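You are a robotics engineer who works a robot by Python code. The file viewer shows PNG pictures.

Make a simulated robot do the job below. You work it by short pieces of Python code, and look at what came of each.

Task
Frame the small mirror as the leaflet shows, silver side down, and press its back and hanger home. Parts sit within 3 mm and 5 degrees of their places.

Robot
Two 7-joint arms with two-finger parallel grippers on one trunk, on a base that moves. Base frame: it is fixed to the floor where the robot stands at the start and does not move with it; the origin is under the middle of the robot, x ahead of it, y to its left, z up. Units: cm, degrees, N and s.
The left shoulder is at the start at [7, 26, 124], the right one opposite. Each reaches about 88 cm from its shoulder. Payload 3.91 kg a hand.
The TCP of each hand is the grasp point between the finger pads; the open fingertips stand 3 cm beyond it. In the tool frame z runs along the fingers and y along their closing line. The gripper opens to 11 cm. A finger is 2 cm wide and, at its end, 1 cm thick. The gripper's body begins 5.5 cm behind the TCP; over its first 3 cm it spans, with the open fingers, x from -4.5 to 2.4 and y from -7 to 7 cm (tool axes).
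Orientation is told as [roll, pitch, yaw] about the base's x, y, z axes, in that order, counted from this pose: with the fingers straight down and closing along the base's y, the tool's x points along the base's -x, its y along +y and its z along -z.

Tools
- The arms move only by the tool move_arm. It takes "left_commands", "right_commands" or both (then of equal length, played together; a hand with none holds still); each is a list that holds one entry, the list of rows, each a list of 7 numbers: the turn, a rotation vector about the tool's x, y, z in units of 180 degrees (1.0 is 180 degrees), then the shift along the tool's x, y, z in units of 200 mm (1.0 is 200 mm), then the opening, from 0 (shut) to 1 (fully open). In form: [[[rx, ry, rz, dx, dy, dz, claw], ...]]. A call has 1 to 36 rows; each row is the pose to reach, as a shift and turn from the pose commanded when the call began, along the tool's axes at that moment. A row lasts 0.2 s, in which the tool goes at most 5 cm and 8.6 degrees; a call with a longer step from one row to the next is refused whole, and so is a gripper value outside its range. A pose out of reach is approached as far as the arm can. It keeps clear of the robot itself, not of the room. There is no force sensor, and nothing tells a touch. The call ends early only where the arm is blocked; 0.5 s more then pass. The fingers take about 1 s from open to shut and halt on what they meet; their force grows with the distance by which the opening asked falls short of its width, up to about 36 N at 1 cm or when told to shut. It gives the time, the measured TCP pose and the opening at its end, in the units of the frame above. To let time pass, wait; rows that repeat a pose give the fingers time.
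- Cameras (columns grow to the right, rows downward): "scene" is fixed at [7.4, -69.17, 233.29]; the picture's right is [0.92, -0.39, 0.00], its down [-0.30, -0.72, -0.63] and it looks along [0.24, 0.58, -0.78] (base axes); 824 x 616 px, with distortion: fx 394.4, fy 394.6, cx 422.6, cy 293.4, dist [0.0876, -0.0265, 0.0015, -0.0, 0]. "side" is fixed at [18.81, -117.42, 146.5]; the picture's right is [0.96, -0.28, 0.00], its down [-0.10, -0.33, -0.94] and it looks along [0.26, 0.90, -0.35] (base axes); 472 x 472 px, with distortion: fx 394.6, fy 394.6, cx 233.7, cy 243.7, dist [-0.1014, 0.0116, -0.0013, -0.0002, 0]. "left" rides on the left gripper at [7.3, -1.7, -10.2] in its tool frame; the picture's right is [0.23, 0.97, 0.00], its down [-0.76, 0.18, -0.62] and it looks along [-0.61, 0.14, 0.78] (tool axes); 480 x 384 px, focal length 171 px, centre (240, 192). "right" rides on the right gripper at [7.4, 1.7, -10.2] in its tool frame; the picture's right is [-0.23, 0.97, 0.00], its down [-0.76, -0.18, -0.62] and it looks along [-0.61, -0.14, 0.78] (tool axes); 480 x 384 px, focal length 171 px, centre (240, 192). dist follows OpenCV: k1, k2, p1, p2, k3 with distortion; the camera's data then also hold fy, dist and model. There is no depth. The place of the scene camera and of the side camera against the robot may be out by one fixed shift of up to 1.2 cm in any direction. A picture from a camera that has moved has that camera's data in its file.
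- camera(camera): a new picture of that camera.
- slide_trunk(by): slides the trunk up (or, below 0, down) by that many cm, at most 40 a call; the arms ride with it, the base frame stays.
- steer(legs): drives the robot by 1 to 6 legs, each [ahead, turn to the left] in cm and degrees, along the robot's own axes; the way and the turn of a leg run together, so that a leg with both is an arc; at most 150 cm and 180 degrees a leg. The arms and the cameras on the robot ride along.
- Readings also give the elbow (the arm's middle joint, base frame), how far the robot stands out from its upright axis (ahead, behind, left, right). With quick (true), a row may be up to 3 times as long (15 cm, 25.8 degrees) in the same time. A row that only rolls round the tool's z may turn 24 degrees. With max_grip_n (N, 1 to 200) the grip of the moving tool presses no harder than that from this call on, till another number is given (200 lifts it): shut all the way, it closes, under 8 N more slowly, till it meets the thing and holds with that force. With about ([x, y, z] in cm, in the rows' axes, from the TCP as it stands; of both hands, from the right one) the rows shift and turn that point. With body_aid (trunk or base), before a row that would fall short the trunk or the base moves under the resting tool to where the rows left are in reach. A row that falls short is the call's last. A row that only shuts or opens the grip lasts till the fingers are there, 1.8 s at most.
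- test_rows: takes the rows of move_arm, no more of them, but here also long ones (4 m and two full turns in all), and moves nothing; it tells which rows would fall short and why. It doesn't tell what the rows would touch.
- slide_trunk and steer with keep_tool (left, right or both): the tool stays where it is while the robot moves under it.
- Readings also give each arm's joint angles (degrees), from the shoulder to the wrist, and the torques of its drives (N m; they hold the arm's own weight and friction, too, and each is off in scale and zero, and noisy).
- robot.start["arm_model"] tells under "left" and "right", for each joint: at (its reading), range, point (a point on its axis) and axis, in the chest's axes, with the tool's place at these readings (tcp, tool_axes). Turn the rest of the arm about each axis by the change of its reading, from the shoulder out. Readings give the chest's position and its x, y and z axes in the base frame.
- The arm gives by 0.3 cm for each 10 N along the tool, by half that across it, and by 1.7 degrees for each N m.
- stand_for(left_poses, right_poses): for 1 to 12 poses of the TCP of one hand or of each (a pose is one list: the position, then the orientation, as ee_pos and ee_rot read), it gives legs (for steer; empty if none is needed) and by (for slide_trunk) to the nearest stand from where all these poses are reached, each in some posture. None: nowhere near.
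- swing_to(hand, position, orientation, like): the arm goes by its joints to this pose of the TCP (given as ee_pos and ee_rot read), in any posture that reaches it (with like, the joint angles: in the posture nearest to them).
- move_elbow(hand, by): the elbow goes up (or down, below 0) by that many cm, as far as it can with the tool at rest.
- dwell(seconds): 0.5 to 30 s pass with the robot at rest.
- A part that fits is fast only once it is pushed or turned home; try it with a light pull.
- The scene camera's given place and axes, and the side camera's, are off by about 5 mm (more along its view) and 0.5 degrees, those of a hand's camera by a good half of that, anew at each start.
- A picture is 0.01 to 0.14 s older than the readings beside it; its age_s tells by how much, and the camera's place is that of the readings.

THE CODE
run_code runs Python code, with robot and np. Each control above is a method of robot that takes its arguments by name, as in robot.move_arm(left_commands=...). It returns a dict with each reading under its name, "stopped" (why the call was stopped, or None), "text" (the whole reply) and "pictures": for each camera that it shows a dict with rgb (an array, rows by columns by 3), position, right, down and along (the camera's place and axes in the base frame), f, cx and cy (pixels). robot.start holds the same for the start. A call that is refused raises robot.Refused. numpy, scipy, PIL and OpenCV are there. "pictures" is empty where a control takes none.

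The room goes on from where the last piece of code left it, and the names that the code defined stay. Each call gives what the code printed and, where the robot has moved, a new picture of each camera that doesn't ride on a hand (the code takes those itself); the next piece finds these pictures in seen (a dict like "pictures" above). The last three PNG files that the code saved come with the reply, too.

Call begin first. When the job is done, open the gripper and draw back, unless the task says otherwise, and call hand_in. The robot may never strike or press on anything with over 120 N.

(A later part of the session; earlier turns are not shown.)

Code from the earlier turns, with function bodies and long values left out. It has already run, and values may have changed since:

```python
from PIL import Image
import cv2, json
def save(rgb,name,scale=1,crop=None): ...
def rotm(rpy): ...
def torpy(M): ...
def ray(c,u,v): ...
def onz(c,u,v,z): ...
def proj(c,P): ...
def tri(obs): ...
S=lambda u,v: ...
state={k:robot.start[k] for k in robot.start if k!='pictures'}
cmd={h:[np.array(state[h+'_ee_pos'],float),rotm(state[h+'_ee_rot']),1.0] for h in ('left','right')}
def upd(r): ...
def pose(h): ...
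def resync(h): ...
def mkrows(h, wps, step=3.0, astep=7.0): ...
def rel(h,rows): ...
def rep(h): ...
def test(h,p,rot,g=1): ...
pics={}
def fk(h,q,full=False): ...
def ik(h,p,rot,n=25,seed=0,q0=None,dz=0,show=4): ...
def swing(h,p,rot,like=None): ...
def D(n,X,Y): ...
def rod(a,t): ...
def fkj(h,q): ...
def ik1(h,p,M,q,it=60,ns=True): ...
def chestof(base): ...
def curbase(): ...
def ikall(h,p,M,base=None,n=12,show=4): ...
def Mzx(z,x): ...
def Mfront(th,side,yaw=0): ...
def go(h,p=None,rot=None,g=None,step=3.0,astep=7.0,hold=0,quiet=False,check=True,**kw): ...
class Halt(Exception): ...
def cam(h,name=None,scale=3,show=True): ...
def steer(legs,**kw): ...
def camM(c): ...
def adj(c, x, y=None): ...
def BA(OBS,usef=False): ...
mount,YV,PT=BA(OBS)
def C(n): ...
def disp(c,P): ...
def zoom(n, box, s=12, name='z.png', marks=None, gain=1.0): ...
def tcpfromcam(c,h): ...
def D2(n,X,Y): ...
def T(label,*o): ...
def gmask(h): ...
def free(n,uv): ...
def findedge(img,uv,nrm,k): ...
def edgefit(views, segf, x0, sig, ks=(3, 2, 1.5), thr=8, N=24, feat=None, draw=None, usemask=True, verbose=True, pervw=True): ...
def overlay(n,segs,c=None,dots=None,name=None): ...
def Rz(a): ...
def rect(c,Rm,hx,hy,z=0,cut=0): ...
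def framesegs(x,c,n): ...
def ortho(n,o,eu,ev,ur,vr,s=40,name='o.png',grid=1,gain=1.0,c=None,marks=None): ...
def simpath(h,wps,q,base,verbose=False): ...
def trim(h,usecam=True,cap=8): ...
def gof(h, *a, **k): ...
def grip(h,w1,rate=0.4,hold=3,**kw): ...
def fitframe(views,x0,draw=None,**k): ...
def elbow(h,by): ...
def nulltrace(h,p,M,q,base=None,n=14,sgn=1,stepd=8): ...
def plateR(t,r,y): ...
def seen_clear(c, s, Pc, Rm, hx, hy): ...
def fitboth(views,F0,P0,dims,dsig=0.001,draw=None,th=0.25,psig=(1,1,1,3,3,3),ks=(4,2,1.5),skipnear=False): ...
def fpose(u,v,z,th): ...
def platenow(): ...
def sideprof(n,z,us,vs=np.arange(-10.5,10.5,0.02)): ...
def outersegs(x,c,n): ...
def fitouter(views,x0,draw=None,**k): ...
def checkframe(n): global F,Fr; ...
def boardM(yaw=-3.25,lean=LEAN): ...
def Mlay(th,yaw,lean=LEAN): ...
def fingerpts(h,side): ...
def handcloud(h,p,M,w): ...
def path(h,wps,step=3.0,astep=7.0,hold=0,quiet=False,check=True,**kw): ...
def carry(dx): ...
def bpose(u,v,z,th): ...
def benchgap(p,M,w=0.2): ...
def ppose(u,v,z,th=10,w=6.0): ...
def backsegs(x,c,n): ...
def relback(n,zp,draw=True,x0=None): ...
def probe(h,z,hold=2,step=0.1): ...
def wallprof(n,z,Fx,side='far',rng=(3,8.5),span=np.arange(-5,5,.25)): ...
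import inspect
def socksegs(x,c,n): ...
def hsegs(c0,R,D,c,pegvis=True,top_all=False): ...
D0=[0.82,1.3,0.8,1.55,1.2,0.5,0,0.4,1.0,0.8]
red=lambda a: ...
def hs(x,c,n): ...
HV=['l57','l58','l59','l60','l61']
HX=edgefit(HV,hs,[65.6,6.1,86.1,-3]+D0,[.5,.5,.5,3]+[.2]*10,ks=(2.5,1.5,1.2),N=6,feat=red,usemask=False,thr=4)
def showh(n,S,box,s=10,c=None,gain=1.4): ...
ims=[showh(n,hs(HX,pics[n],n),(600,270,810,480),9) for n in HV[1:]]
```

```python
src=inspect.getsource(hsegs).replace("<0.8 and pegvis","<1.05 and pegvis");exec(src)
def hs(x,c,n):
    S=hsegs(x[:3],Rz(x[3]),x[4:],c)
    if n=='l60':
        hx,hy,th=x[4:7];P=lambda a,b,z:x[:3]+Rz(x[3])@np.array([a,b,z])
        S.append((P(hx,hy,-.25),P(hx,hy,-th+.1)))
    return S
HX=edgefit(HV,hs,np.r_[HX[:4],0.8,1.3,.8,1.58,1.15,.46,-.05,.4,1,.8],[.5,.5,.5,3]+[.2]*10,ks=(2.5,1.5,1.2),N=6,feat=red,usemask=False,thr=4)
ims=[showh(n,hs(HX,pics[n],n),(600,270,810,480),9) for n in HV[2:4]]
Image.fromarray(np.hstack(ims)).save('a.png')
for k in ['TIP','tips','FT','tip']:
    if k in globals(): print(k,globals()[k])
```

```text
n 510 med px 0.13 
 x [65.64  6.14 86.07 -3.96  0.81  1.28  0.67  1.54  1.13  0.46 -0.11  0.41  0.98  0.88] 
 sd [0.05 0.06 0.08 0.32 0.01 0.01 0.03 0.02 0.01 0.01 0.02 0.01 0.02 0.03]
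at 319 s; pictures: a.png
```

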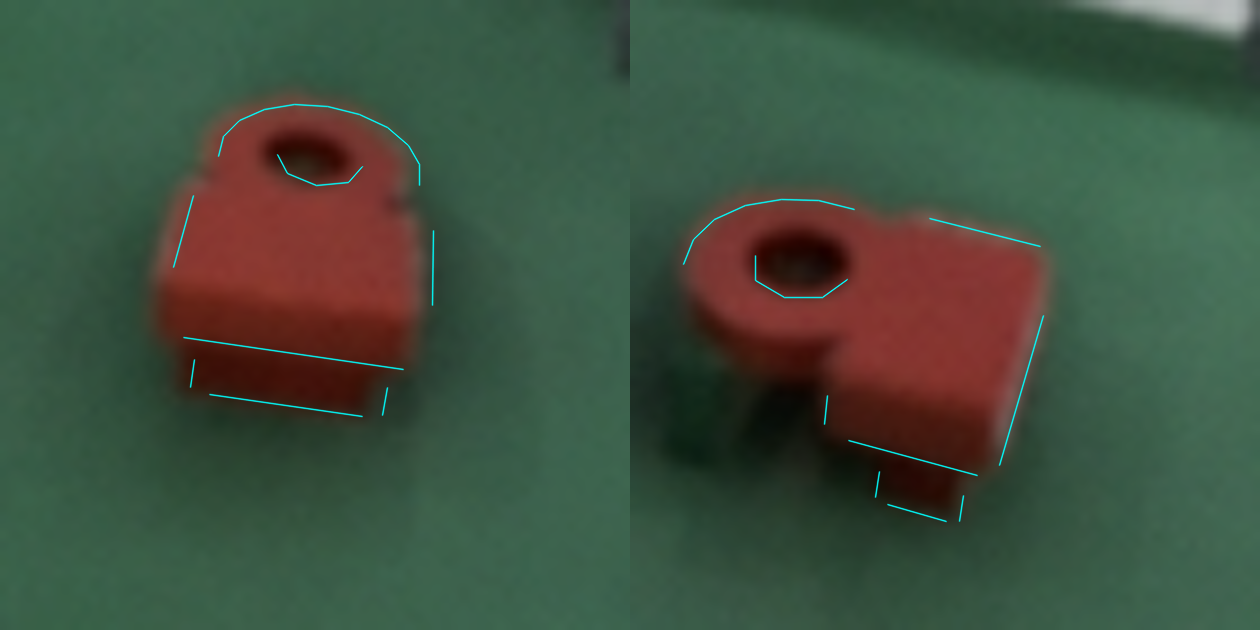

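```python
gof('left',[65.7,6.1,92.5],[0,0,-45],g=4/11)
gof('left',[65.62,6.14,90.0],[0,0,-3.96],g=4/11,step=1.5)
gof('left',[65.62,6.14,90.0],[0,0,-3.96],g=4/11,step=1.5,hold=1)
cam('left','l62',show=False)
HD=HX[4:].copy()
def hs2(x,c,n): return hsegs(x[:3],Rz(x[3]),HD,c,pegvis=False)
x=edgefit(['l62'],hs2,HX[:4],[.5,.5,.03,3],ks=(2.5,1.5,1.2),N=6,feat=red,usemask=False,thr=4,pervw=False)
pc,Mc=tcpfromcam(pics['l62'],'l');print('tcp by cam',pc,torpy(Mc),'rel',x[:3]-pc,x[3]-torpy(Mc)[2])
Image.fromarray(showh('l62',hs2(x,pics['l62'],'l62'),(540,150,900,450),8)).save('a.png')
```

```text
left pos [65.71  6.04 92.49] rot [ -0.1   0.  -45.1] w 4.02 | cmd [65.71  6.08 92.49] [ -0.03   0.01 -45.03] t 321.1
    q [99.5, 30.8, -113.6, 111.5, -69.6, 1.0, 124.2]
left pos [65.57  6.19 89.97] rot [ 0.   0.3 -3.8] w 4.02 | cmd [65.62  6.15 89.99] [-0.02  0.08 -3.93] t 322.8
    q [93.9, 31.2, -111.2, 109.3, -70.8, -2.8, 163.2]
left pos [65.57  6.2  89.98] rot [ 0.   0.2 -3.8] w 4.02 | cmd [65.62  6.16 89.99] [-0.02  0.06 -3.94] t 323.2
    q [93.9, 31.2, -111.2, 109.3, -70.8, -2.8, 163.2]
n 96 med px 0.09 
 x [65.56  6.1  86.07 -3.76] 
 sd [0.02 0.02 0.03 0.69]
tcp by cam [65.65  6.21 89.93] [-0.13  0.33 -3.92] rel [-0.09 -0.11 -3.85] 0.1603039643801103
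at 323 s; pictures: scene, side, a.png
```

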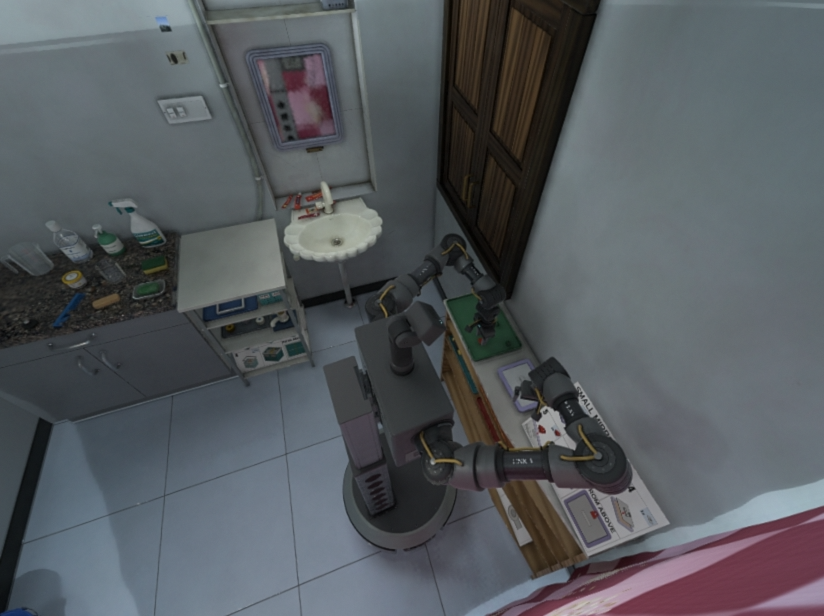

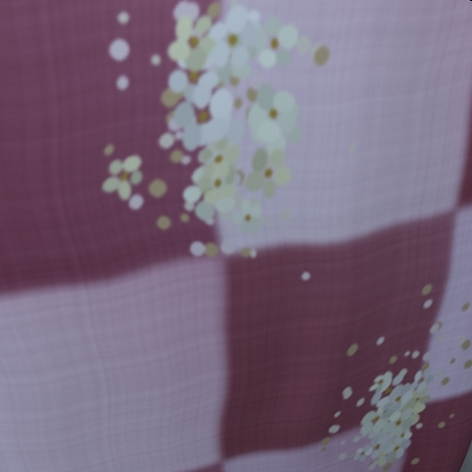

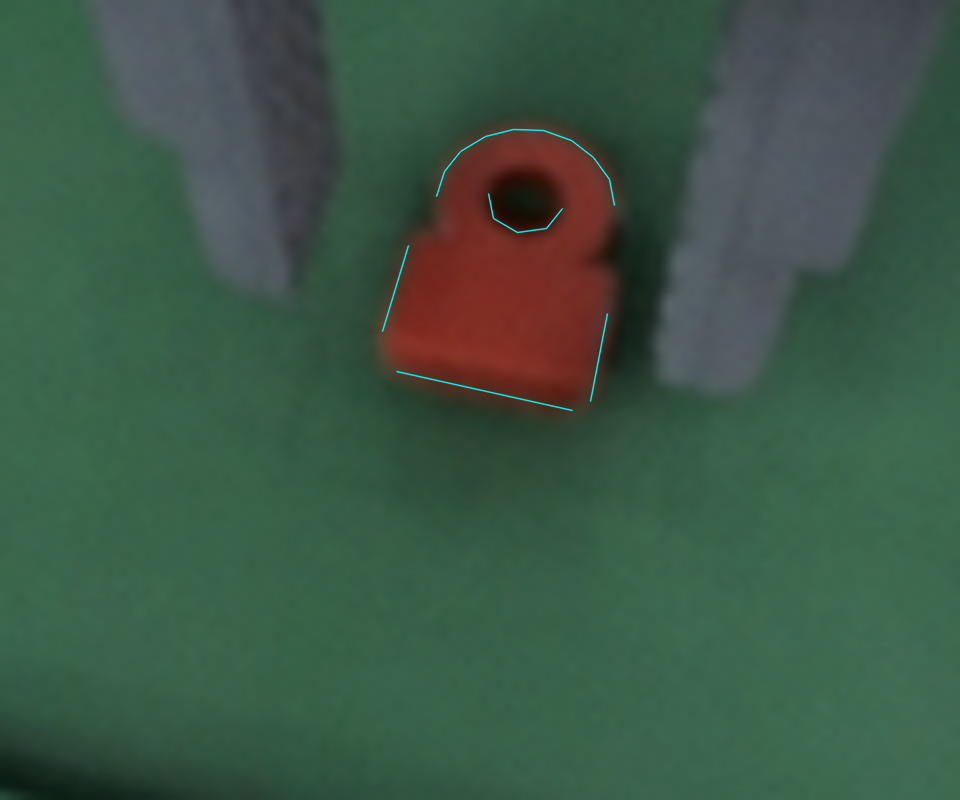

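```python
go('left',[65.55,6.07,88.48],[0,0,-3.9],g=3.4/11,step=0.4,hold=1)
cam('left','l63',show=False)
x=edgefit(['l63'],hs2,x,[.5,.5,.03,3],ks=(2.5,1.5,1.2),N=6,feat=red,usemask=False,thr=4,pervw=False)
pc,Mc=tcpfromcam(pics['l63'],'l');print('tcp by cam',pc,torpy(Mc),'rel',x[:3]-pc,x[3]-torpy(Mc)[2])
Image.fromarray(showh('l63',hs2(x,pics['l63'],'l63'),(540,120,900,420),8)).save('a.png')
```

```text
left pos [65.58  6.01 88.58] rot [ 0.3  0.1 -3.8] w 3.43 | cmd [65.55  6.07 88.48] [ 0.   0.  -3.9] t 324.5
    q [93.5, 30.1, -113.5, 108.7, -68.8, -3.9, 163.4]
n 90 med px 0.13 
 x [65.67  6.19 86.06 -4.43] 
 sd [0.03 0.02 0.03 0.69]
tcp by cam [65.56  6.11 88.6 ] [ 0.42  0.09 -3.88] rel [ 0.11  0.08 -2.53] -0.5523059643349284
at 325 s; pictures: scene, side, a.png
```

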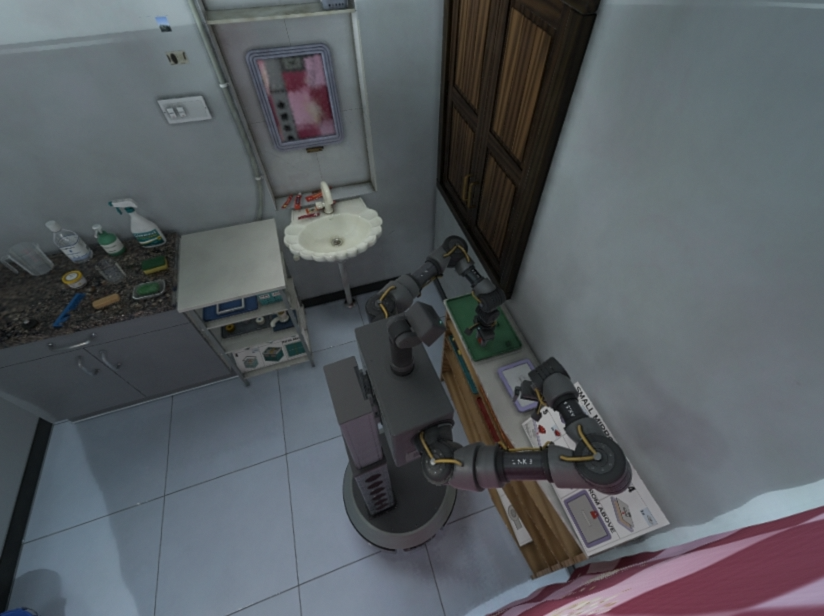

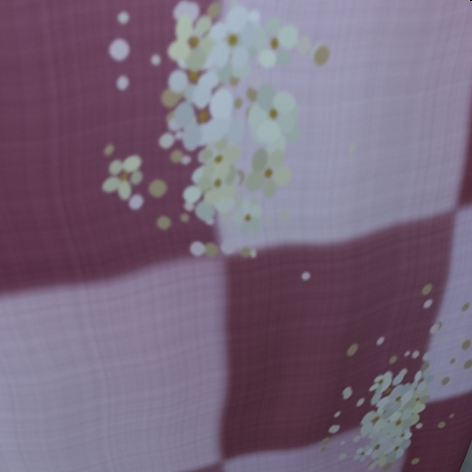

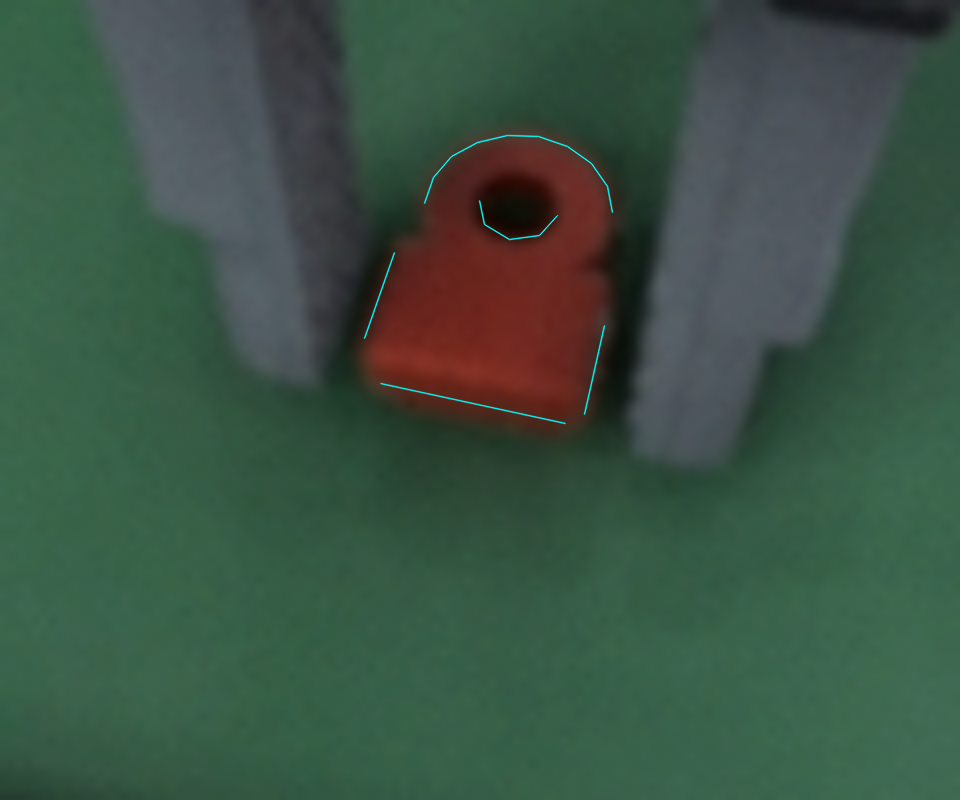

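```python
go('left',[65.62,6.13,88.38],step=0.1,hold=1)
grip('left',2.2,rate=0.15,hold=3)
cam('left','l64',show=False)
grip('left',1.2,rate=0.25,hold=3)
cam('left','l65',show=False)
ims=[]
for n in ['l64','l65']:
    x=edgefit([n],hs2,x,[.5,.5,.03,3],ks=(2.5,1.5,1.2),N=6,feat=red,usemask=False,thr=4,pervw=False)
    pc,Mc=tcpfromcam(pics[n],'l');print('tcp by cam',pc,torpy(Mc),'rel',x[:3]-pc,x[3]-torpy(Mc)[2])
    ims.append(showh(n,hs2(x,pics[n],n),(600,150,840,390),8))
Image.fromarray(np.hstack(ims)).save('a.png')
```

```text
left pos [65.65  6.16 88.42] rot [ 0.3  0.1 -3.8] w 3.43 | cmd [65.62  6.13 88.38] [ 0.   0.  -3.9] t 325.2
    q [93.4, 30.2, -113.6, 108.5, -68.7, -4.0, 163.2]
left pos [65.85  6.07 88.3 ] rot [ 0.3  0.1 -3.8] w 2.53 | cmd [65.62  6.13 88.38] [ 0.   0.  -3.9] t 327.6
left pos [65.56  6.15 88.39] rot [ 0.2 -0.3 -3.8] w 2.5 | cmd [65.62  6.13 88.38] [ 0.   0.  -3.9] t 329.4
n 93 med px 0.27 
 x [65.63  6.1  86.04 -5.63] 
 sd [0.04 0.03 0.04 1.  ]
tcp by cam [65.64  6.07 88.41] [ 0.5   0.19 -3.83] rel [-0.01  0.03 -2.38] -1.7977043728642532
n 88 med px 0.25 
 x [65.64  6.18 86.   -4.22] 
 sd [0.05 0.03 0.06 1.11]
tcp by cam [65.53  6.2  88.49] [ 0.17 -0.31 -3.83] rel [ 0.11 -0.02 -2.49] -0.39035714067691396
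at 329 s; pictures: scene, side, a.png
```

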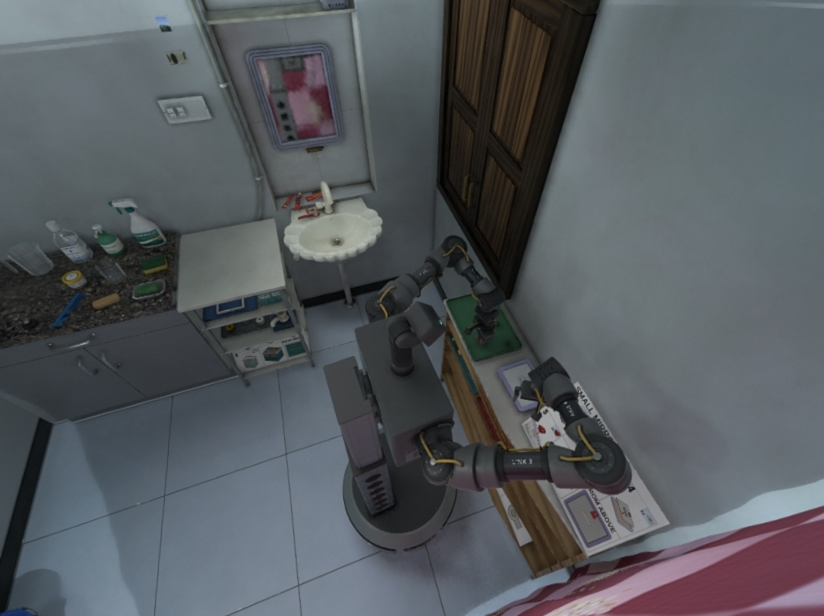

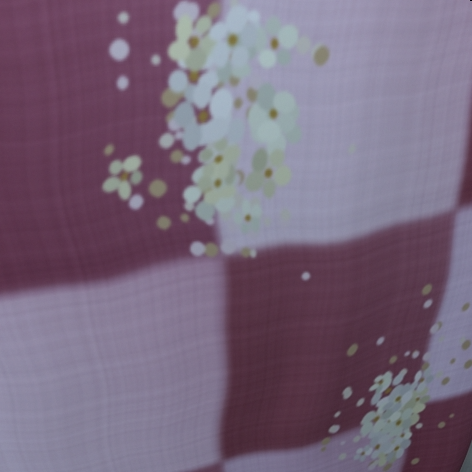

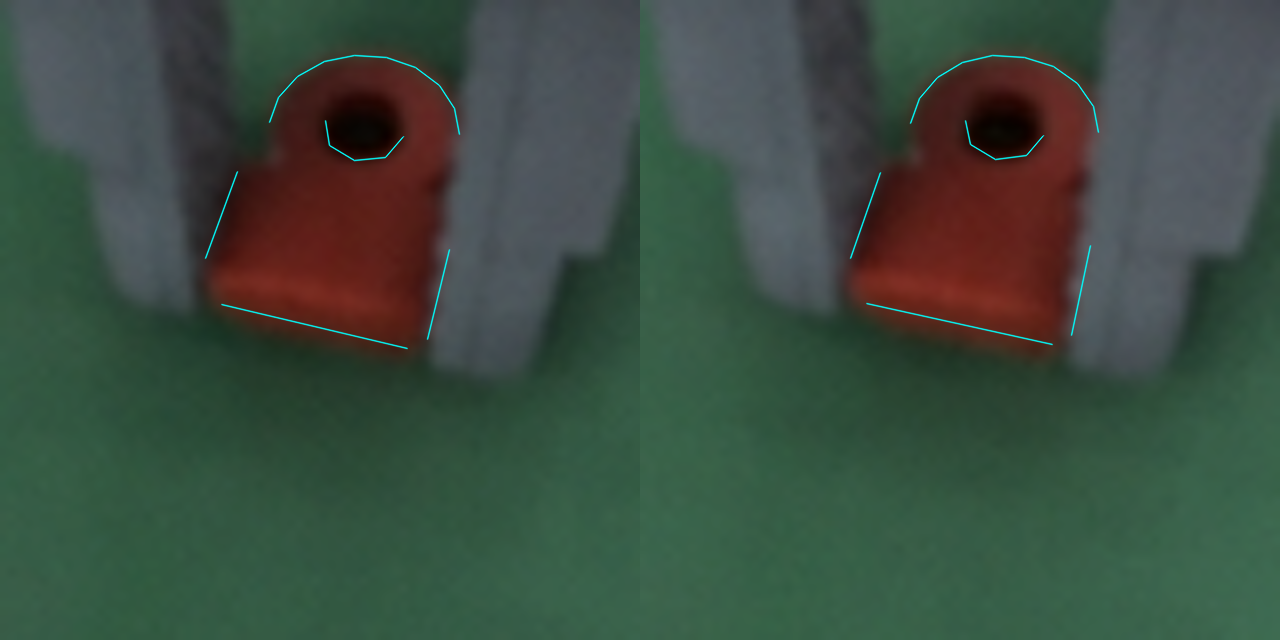

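```python
go('left',[65.62,6.13,89.6],step=0.3)
gof('left',[65.62,6.13,93],[0,0,-12],step=1.0,astep=3)
cam('left','l66',show=False)
Image.fromarray(np.hstack([zoom(n,(560,150,880,480),6,None,gain=1.4) for n in ['l65','l66']])).save('a.png')
print(state['left_grip_width'])
```

```text
left pos [65.52  6.08 89.62] rot [ 0.2 -0.3 -3.8] w 2.5 | cmd [65.62  6.13 89.6 ] [ 0.   0.  -3.9] t 330.8
    q [94.6, 30.7, -112.8, 109.7, -69.5, -3.3, 164.0]
left pos [65.5   6.09 93.  ] rot [  0.4   0.  -11.9] w 2.5 | cmd [65.6   6.14 93.01] [  0.08  -0.02 -11.99] t 331.9
    q [98.5, 31.2, -111.4, 111.9, -71.9, 0.5, 157.5]
2.5
at 332 s; pictures: scene, side, a.png
```

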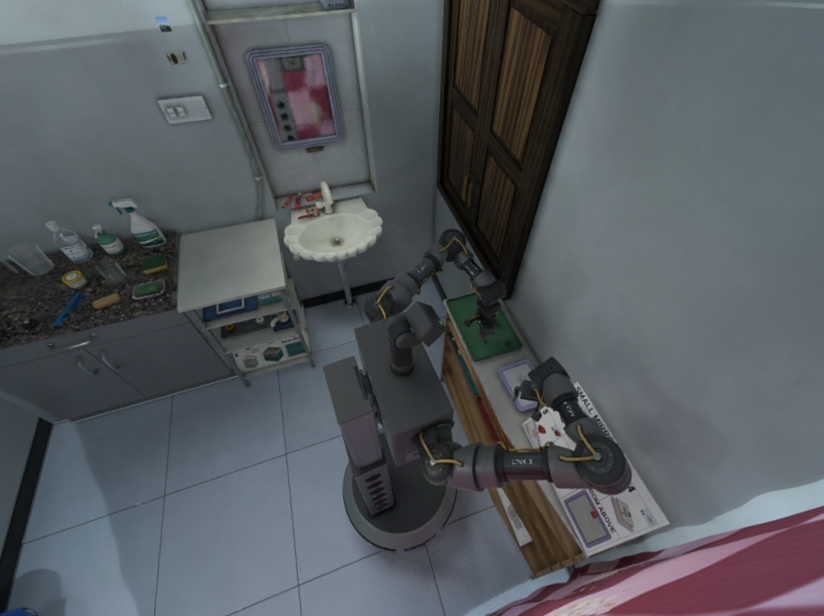

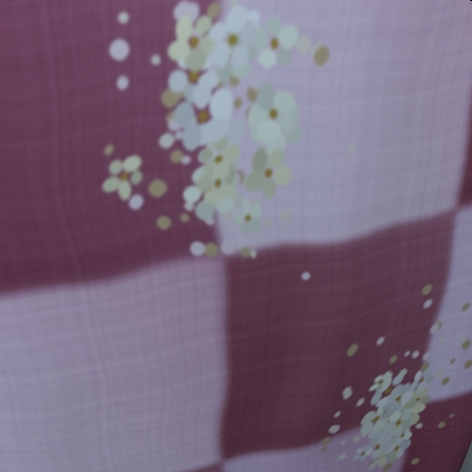

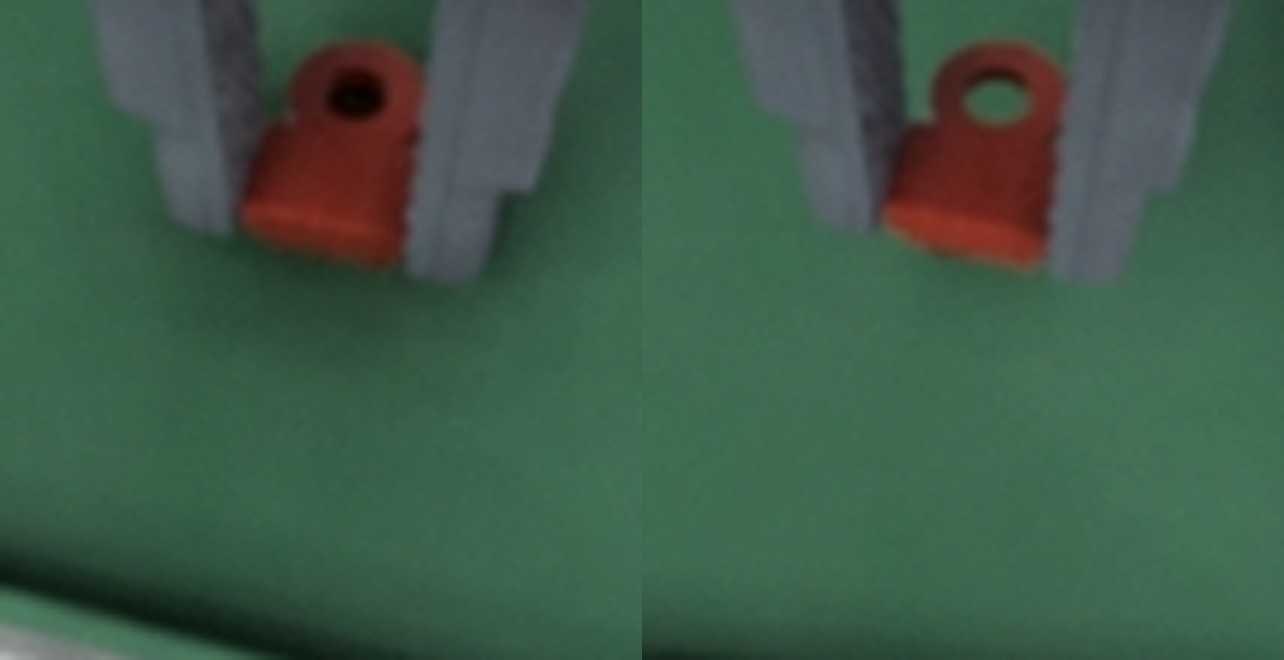

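```python
gof('left',[69,-6,93],[0,0,-20],step=2.5,astep=4)
gof('left',[73.5,-18.2,92.5],[0,0,-8],step=2.5,astep=4)
cam('left','l67')
cam('right','r60',show=False);save(np.rot90(pics['r60']['rgb'],2),'r60.png',3)
print(pics['r60']['position'],pics['r60']['along'], state['left_elbow'] if 'left_elbow' in state else [k for k in state if 'elbow' in k])
```

```text
left pos [68.87 -6.08 92.88] rot [  0.   -0.4 -19.9] w 2.5 | cmd [69.   -6.   92.98] [ -0.01  -0.08 -19.96] t 333.6
    q [96.9, 12.9, -109.0, 96.8, -71.7, 4.4, 153.8]
left pos [ 73.5  -18.19  92.5 ] rot [ 0.1  0.1 -7.8] w 2.5 | cmd [ 73.51 -18.2   92.51] [ 0.03  0.03 -7.97] t 335.3
    q [94.4, -8.4, -109.7, 65.0, -73.3, 12.5, 156.7]
[ 54.62 -39.49 120.9 ] [ 0.5   0.53 -0.69] [61.68, 1.78, 125.13]
at 335 s; pictures: scene, side, l67.png, r60.png
```

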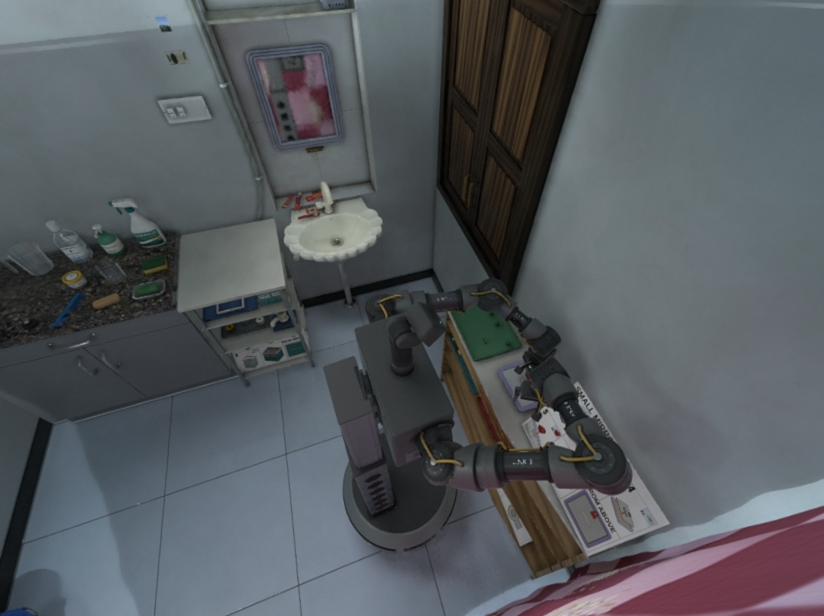

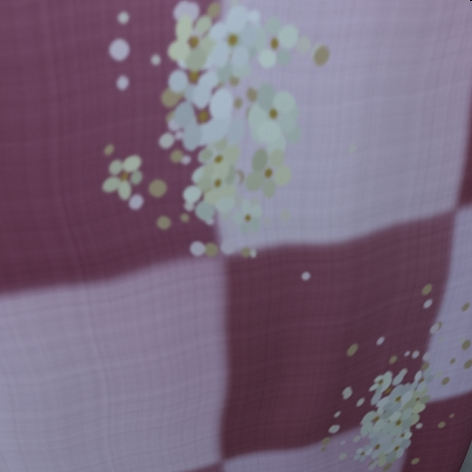

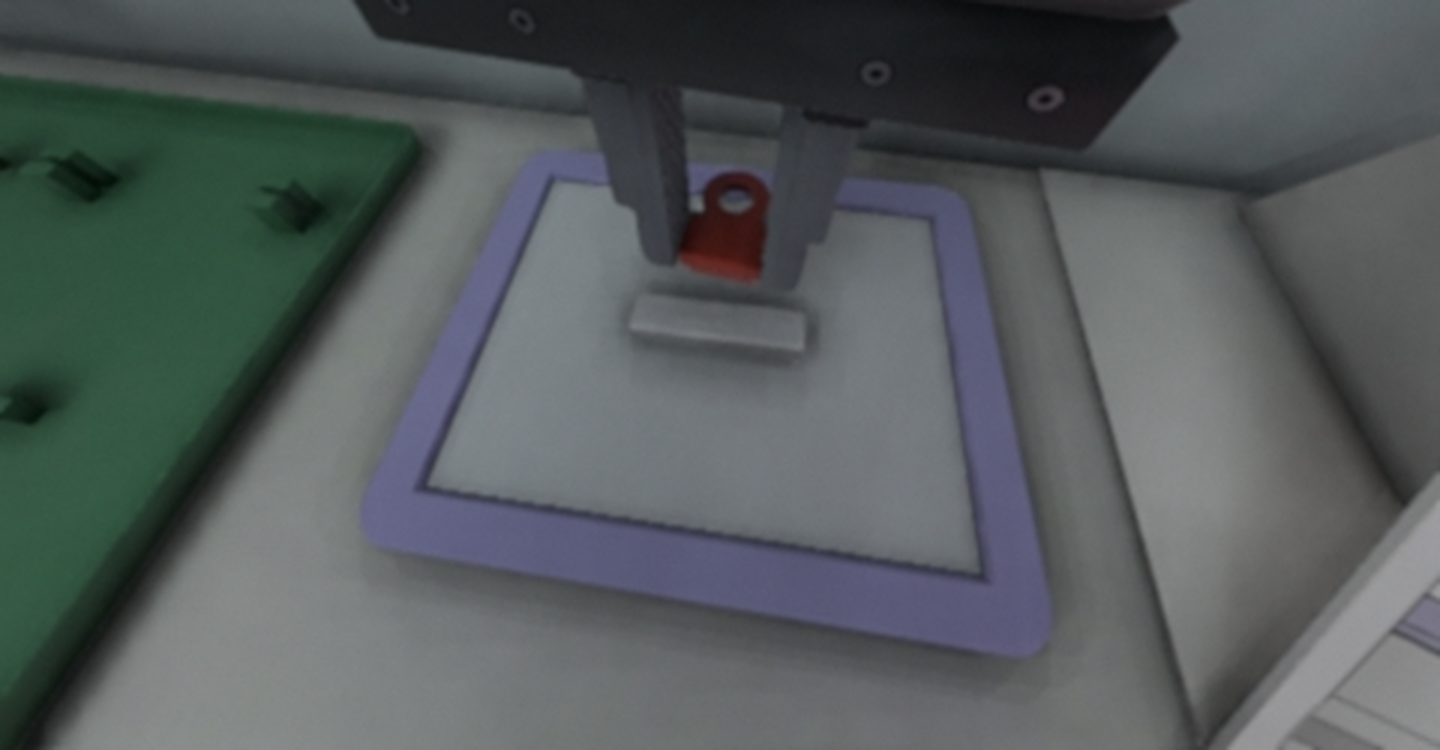

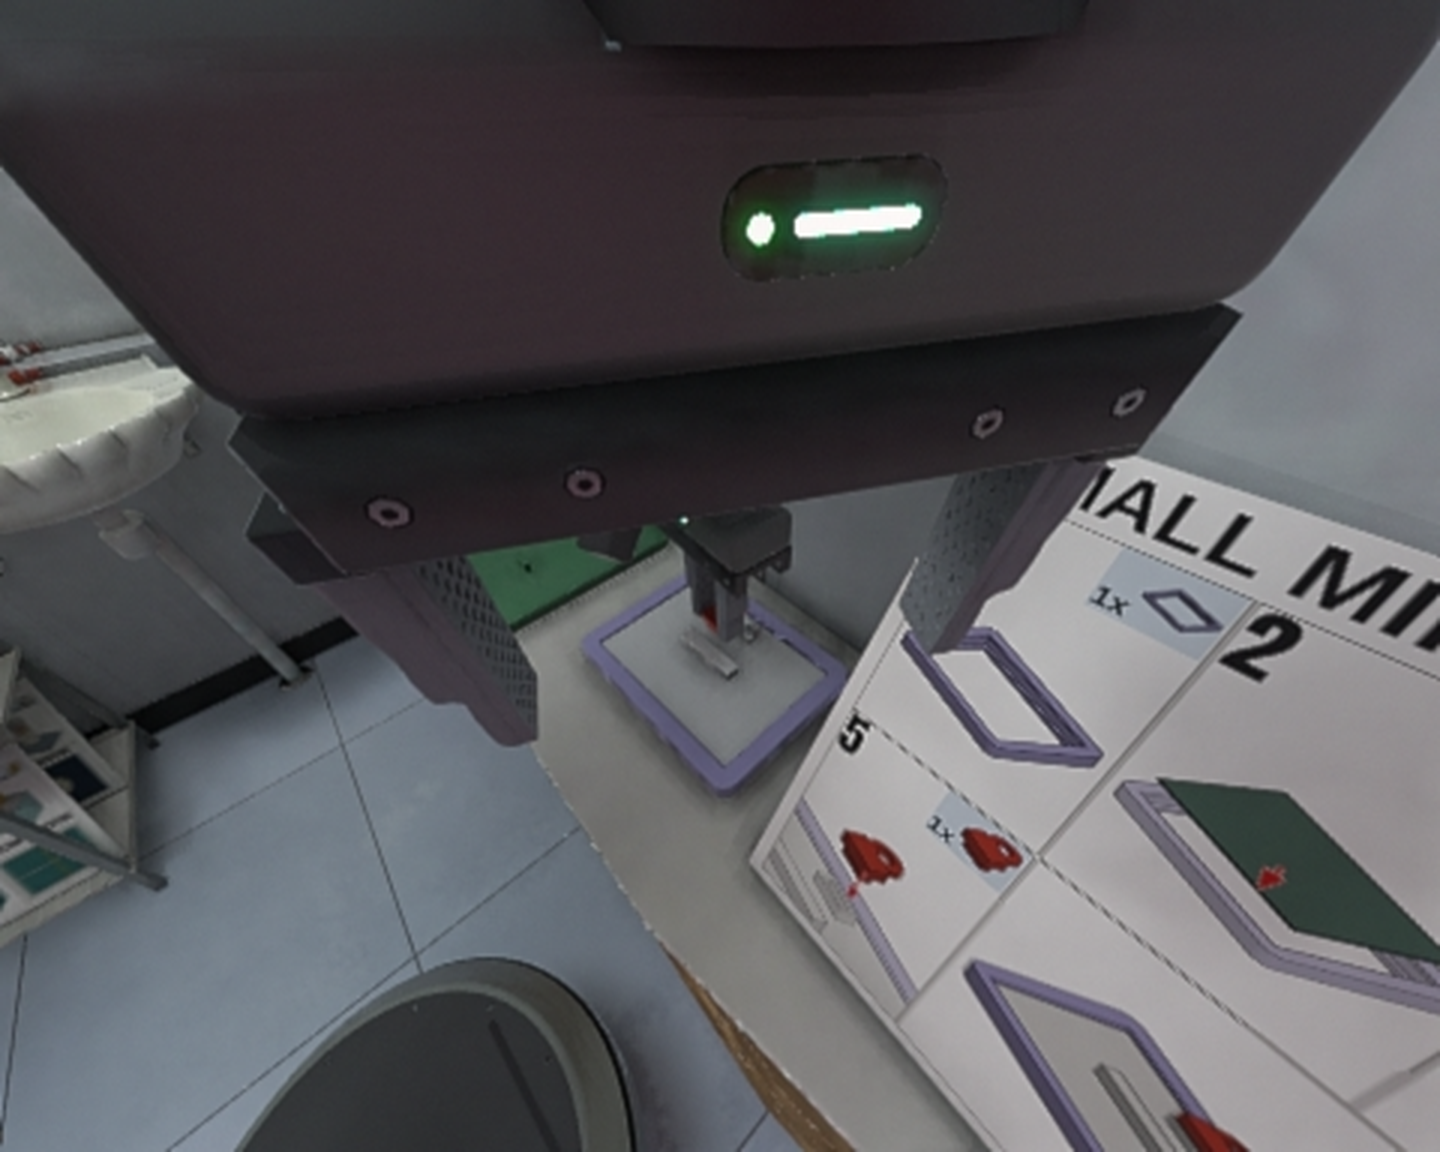

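```python
print(state['right_elbow'],state['right_joint angles'])
gof('right',[58,-28,108],[0,-50,35])
print(state['right_elbow'])
cam('right','r61')
```

```text
[53.04, -59.36, 141.79] [124.5, 31.6, -104.6, 127.4, -68.2, 20.5, 130.1]
Traceback (most recent call last):
  File "code33", line 11, in gof
    q=k.pop('quiet',False);r=go(h,*a,quiet=True,**k);trim(h)
                             ~~^^^^^^^^^^^^^^^^^^^^^
  File "code15", line 7, in go
    return path(h,[(p,M,g)],step,astep,hold,quiet,check,**kw)
  File "code55", line 12, in path
    return _path(h,wps,step,astep,hold,quiet,check,**kw)
  File "code15", line 15, in path
    if 'fall short' in tr['text'] and 'no row' not in tr['text'].lower(): raise Halt(tr['text'])
                                                                          ^^^^^^^^^^^^^^^^^^^^^^
Halt: right hand would fall short: row 4, 5, 6, 7 (row 4: joint 4 at its end (1 is at the shoulder); short by 0.4 cm and 3.0 degrees; the last pose is in reach with the trunk moved by 15.0 cm; with body_aid the robot looks for a place from which the rows are in reach)
at 335 s; pictures: scene, side
```

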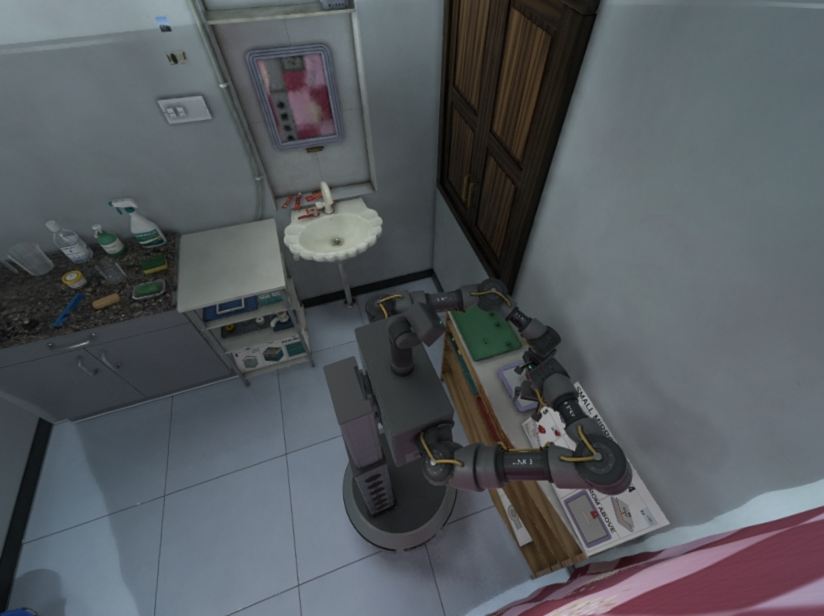

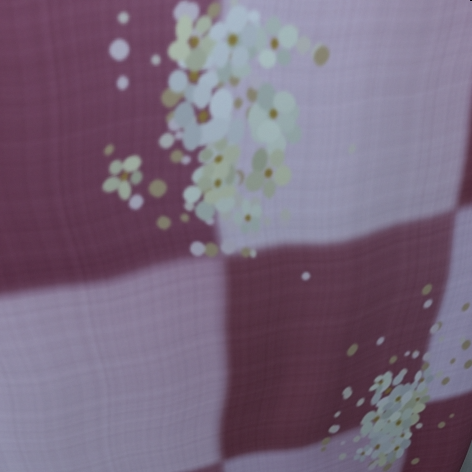

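```python
sc=seen['scene'];im=sc['rgb'];x0,y0,x1,y1=480,280,590,390;s=9
a=cv2.resize(np.clip(im[y0:y1,x0:x1]*1.7,0,255).astype(np.uint8),None,fx=s,fy=s,interpolation=cv2.INTER_CUBIC)
b=a.copy()
p=cmd['left'][0]
for dz,r,col in [(0,1,(255,0,0)),(10,4.5,(0,255,0)),(20,4.5,(255,255,0)),(27,4.5,(0,255,255))]:
    t=np.linspace(0,2*np.pi,40);P=p+np.stack([r*np.cos(t),r*np.sin(t),0*t+dz],1)
    uv=(proj(sc,P)-[x0,y0])*s
    cv2.polylines(b,[uv.astype(np.int32)],True,col,1)
    q=((proj(sc,np.array([p+[r,0,dz],p+[0,0,dz]]))-[x0,y0])*s).astype(int);cv2.line(b,tuple(q[0].tolist()),tuple(q[1].tolist()),col,1)
Image.fromarray(np.hstack([a,b])).save('a.png')
am=robot.start['arm_model']['left'];print(np.round(am['point'],1),np.round(am['axis'],2),am['tcp'],am['at'])
```

```text
[[ 7.  18.8  0. ]
 [ 7.  26.   0. ]
 [16.  31.5  4.2]
 [38.7 41.8 13.7]
 [54.9 25.  12.5]
 [57.3 26.6  5.3]
 [57.3 26.6 -0.2]] [[ 0.   -1.    0.  ]
 [-0.42  0.    0.91]
 [-0.79 -0.49 -0.37]
 [ 0.25  0.3  -0.92]
 [-0.76 -0.52 -0.38]
 [-0.57  0.82 -0.  ]
 [-0.    0.    1.  ]] [57.31, 26.65, -13.71] [115.1, 29.02, -110.28, 87.18, -83.65, 22.12, 145.48]
at 335 s; pictures: a.png
```

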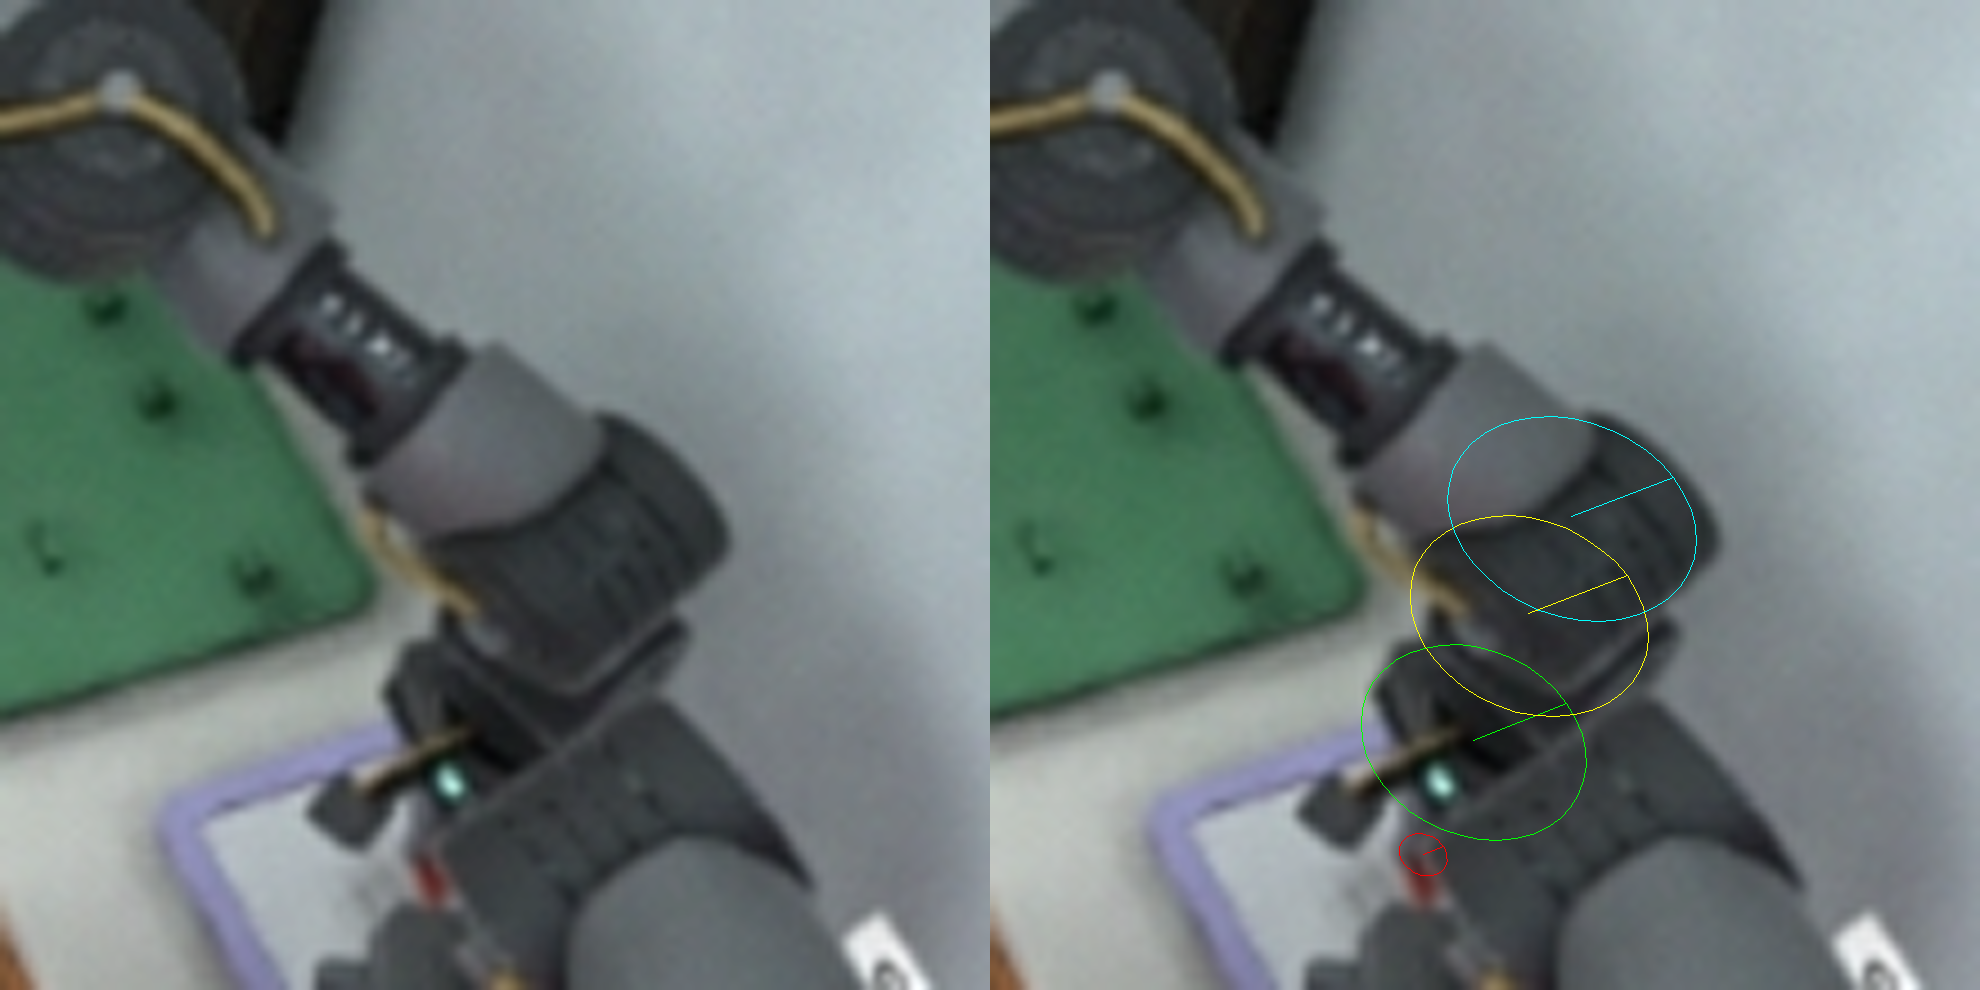

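```python
print({k:v for k,v in state.items() if 'chest' in k or 'base' in k})
q=np.array(state['left_joint angles']);pp,MM,J,P=fkj('left',q);print(P,J[3:].T/20)
```

```text
{'chest position': [17.65, -16.07, 123.13], 'chest axes': [[1.0, -0.0012, -0.0003], [0.0012, 1.0, 0.0004], [0.0003, -0.0004, 1.0]]}
[[  6.98  18.78   0.01]
 [  6.98  26.01   0.01]
 [ 18.17  24.36   0.87]
 [ 43.96  17.6    1.82]
 [ 54.21  -2.61  -4.06]
 [ 55.82  -2.15 -11.63]
 [ 55.81  -2.15 -17.13]] [[ 0.   -1.    0.  ]
 [-0.08  0.    1.  ]
 [-0.99  0.15 -0.08]
 [ 0.12  0.33 -0.93]
 [-0.94 -0.26 -0.22]
 [-0.27  0.96  0.  ]
 [ 0.   -0.    1.  ]]
at 335 s; pictures: none, as the robot has not moved
```

```python
def armW(h,q=None):
    q=np.array(state[h+'_joint angles']) if q is None else q
    pp,MM,J,P=fkj(h,q);cp=np.array(state['chest position']);C=np.array(state['chest axes']).T
    return cp+P@C.T,(J[3:].T/20)@C.T,cp+C@pp
Pw,Aw,tp=armW('left');print(Pw,Aw,tp)
def circ(c,ax,r,n=48):
    u=np.cross(ax,[0.1,0.2,1]);u/=np.linalg.norm(u);v=np.cross(ax,u);t=np.linspace(0,2*np.pi,n)[:,None]
    return c+r*(np.cos(t)*u+np.sin(t)*v)
b=a.copy()
off=np.array([432,885.])/s+[x0,y0]-proj(sc,np.array([cmd['left'][0]+[-0.3,0,-2.6]]))[0];print(off)
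for c,ax,r,col in [(Pw[4]+4.5*Aw[4],Aw[4],4,(0,255,0)),(Pw[4]-4.5*Aw[4],Aw[4],4,(255,255,0)),(Pw[5]+3.5*Aw[5],Aw[5],3.5,(0,255,255)),(Pw[5]-3.5*Aw[5],Aw[5],3.5,(255,0,255))]:
    uv=(proj(sc,circ(c,ax,r))-[x0,y0])*s;cv2.polylines(b,[uv.astype(np.int32)],True,col,1)
uv=(proj(sc,np.vstack([Pw[3:],tp]))-[x0,y0])*s;cv2.polylines(b,[uv.astype(np.int32)],False,(255,0,0),1)
Image.fromarray(b).save('a.png')
```

```text
[[ 24.65   2.7  123.15]
 [ 24.66   9.93 123.15]
 [ 35.85   8.27 124.01]
 [ 61.63   1.48 124.94]
 [ 71.86 -18.74 119.05]
 [ 73.46 -18.29 111.48]
 [ 73.45 -18.28 105.98]] [[-0.   -1.   -0.  ]
 [-0.08 -0.    1.  ]
 [-0.99  0.15 -0.08]
 [ 0.12  0.33 -0.93]
 [-0.94 -0.26 -0.22]
 [-0.27  0.96  0.  ]
 [ 0.   -0.    1.  ]] [ 73.43 -18.26  92.48]
[ 1.85 -0.  ]
at 335 s; pictures: a.png
```

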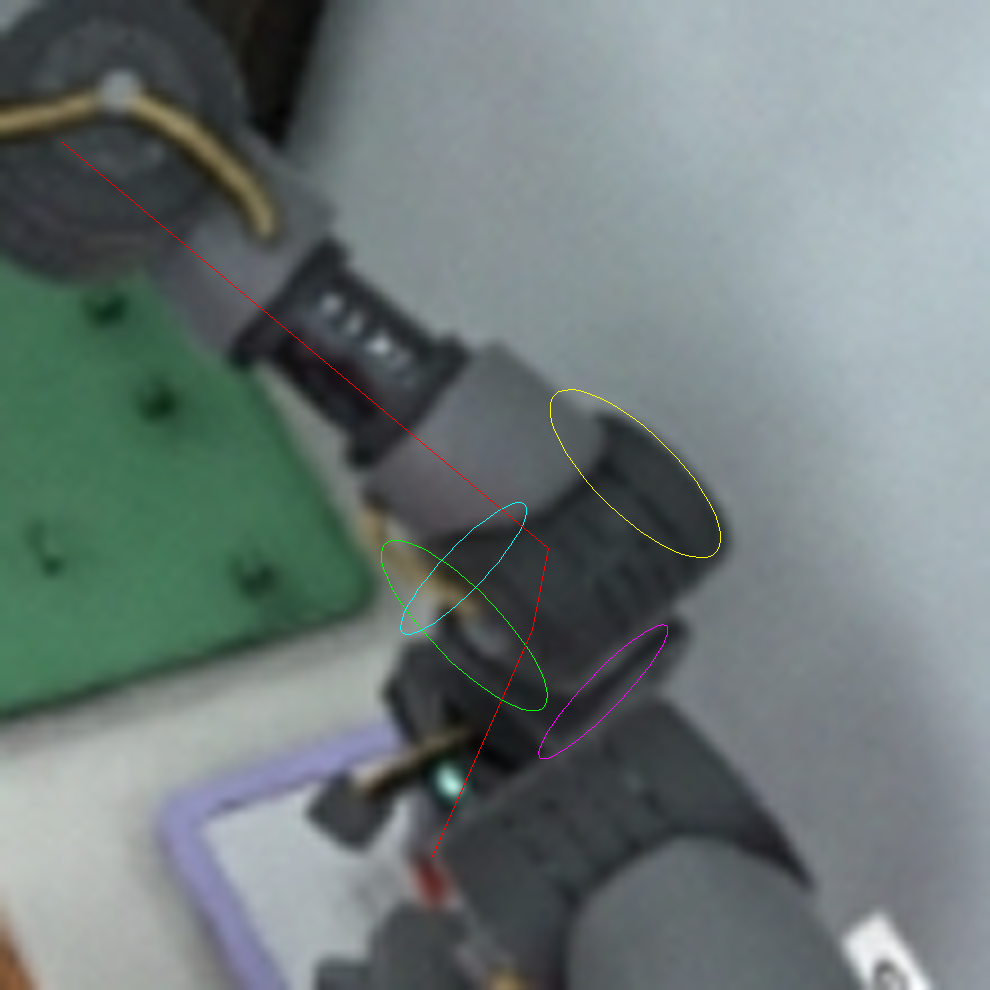

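```python
gof('left',[70,-14,99],[0,0,-40],step=2.5,astep=5)
gof('right',[59,-29,106],[0,-20,50])
gof('right',[59,-27,100],[0,-30,45])
print(state['right_elbow'])
cam('right','r61')
print(pics['r61']['position'])
```

```text
left pos [ 70.01 -13.89  99.08] rot [  0.1   0.2 -40.1] w 2.5 | cmd [ 69.99 -13.98  99.02] [  0.     0.06 -40.01] t 337.2
    q [106.0, 0.3, -111.7, 87.4, -69.4, 17.1, 137.2]
right pos [ 59.14 -29.17 105.91] rot [ -0.1 -20.3  49.9] w 10.99 | cmd [ 59.02 -29.04 105.98] [ -0.01 -20.06  49.98] t 338.5
    q [115.0, 30.1, -103.9, 138.5, -62.5, -3.7, 148.6]
right pos [ 58.93 -27.06  99.87] rot [  0.1 -29.9  45.2] w 10.99 | cmd [ 58.99 -27.01  99.98] [ -0.02 -29.97  45.05] t 339.6
    q [104.3, 27.3, -108.2, 141.8, -60.3, -28.3, 153.8]
[58.88, -56.74, 131.06]
[ 49.64 -33.96 105.12]
at 340 s; pictures: scene, side, r61.png
```

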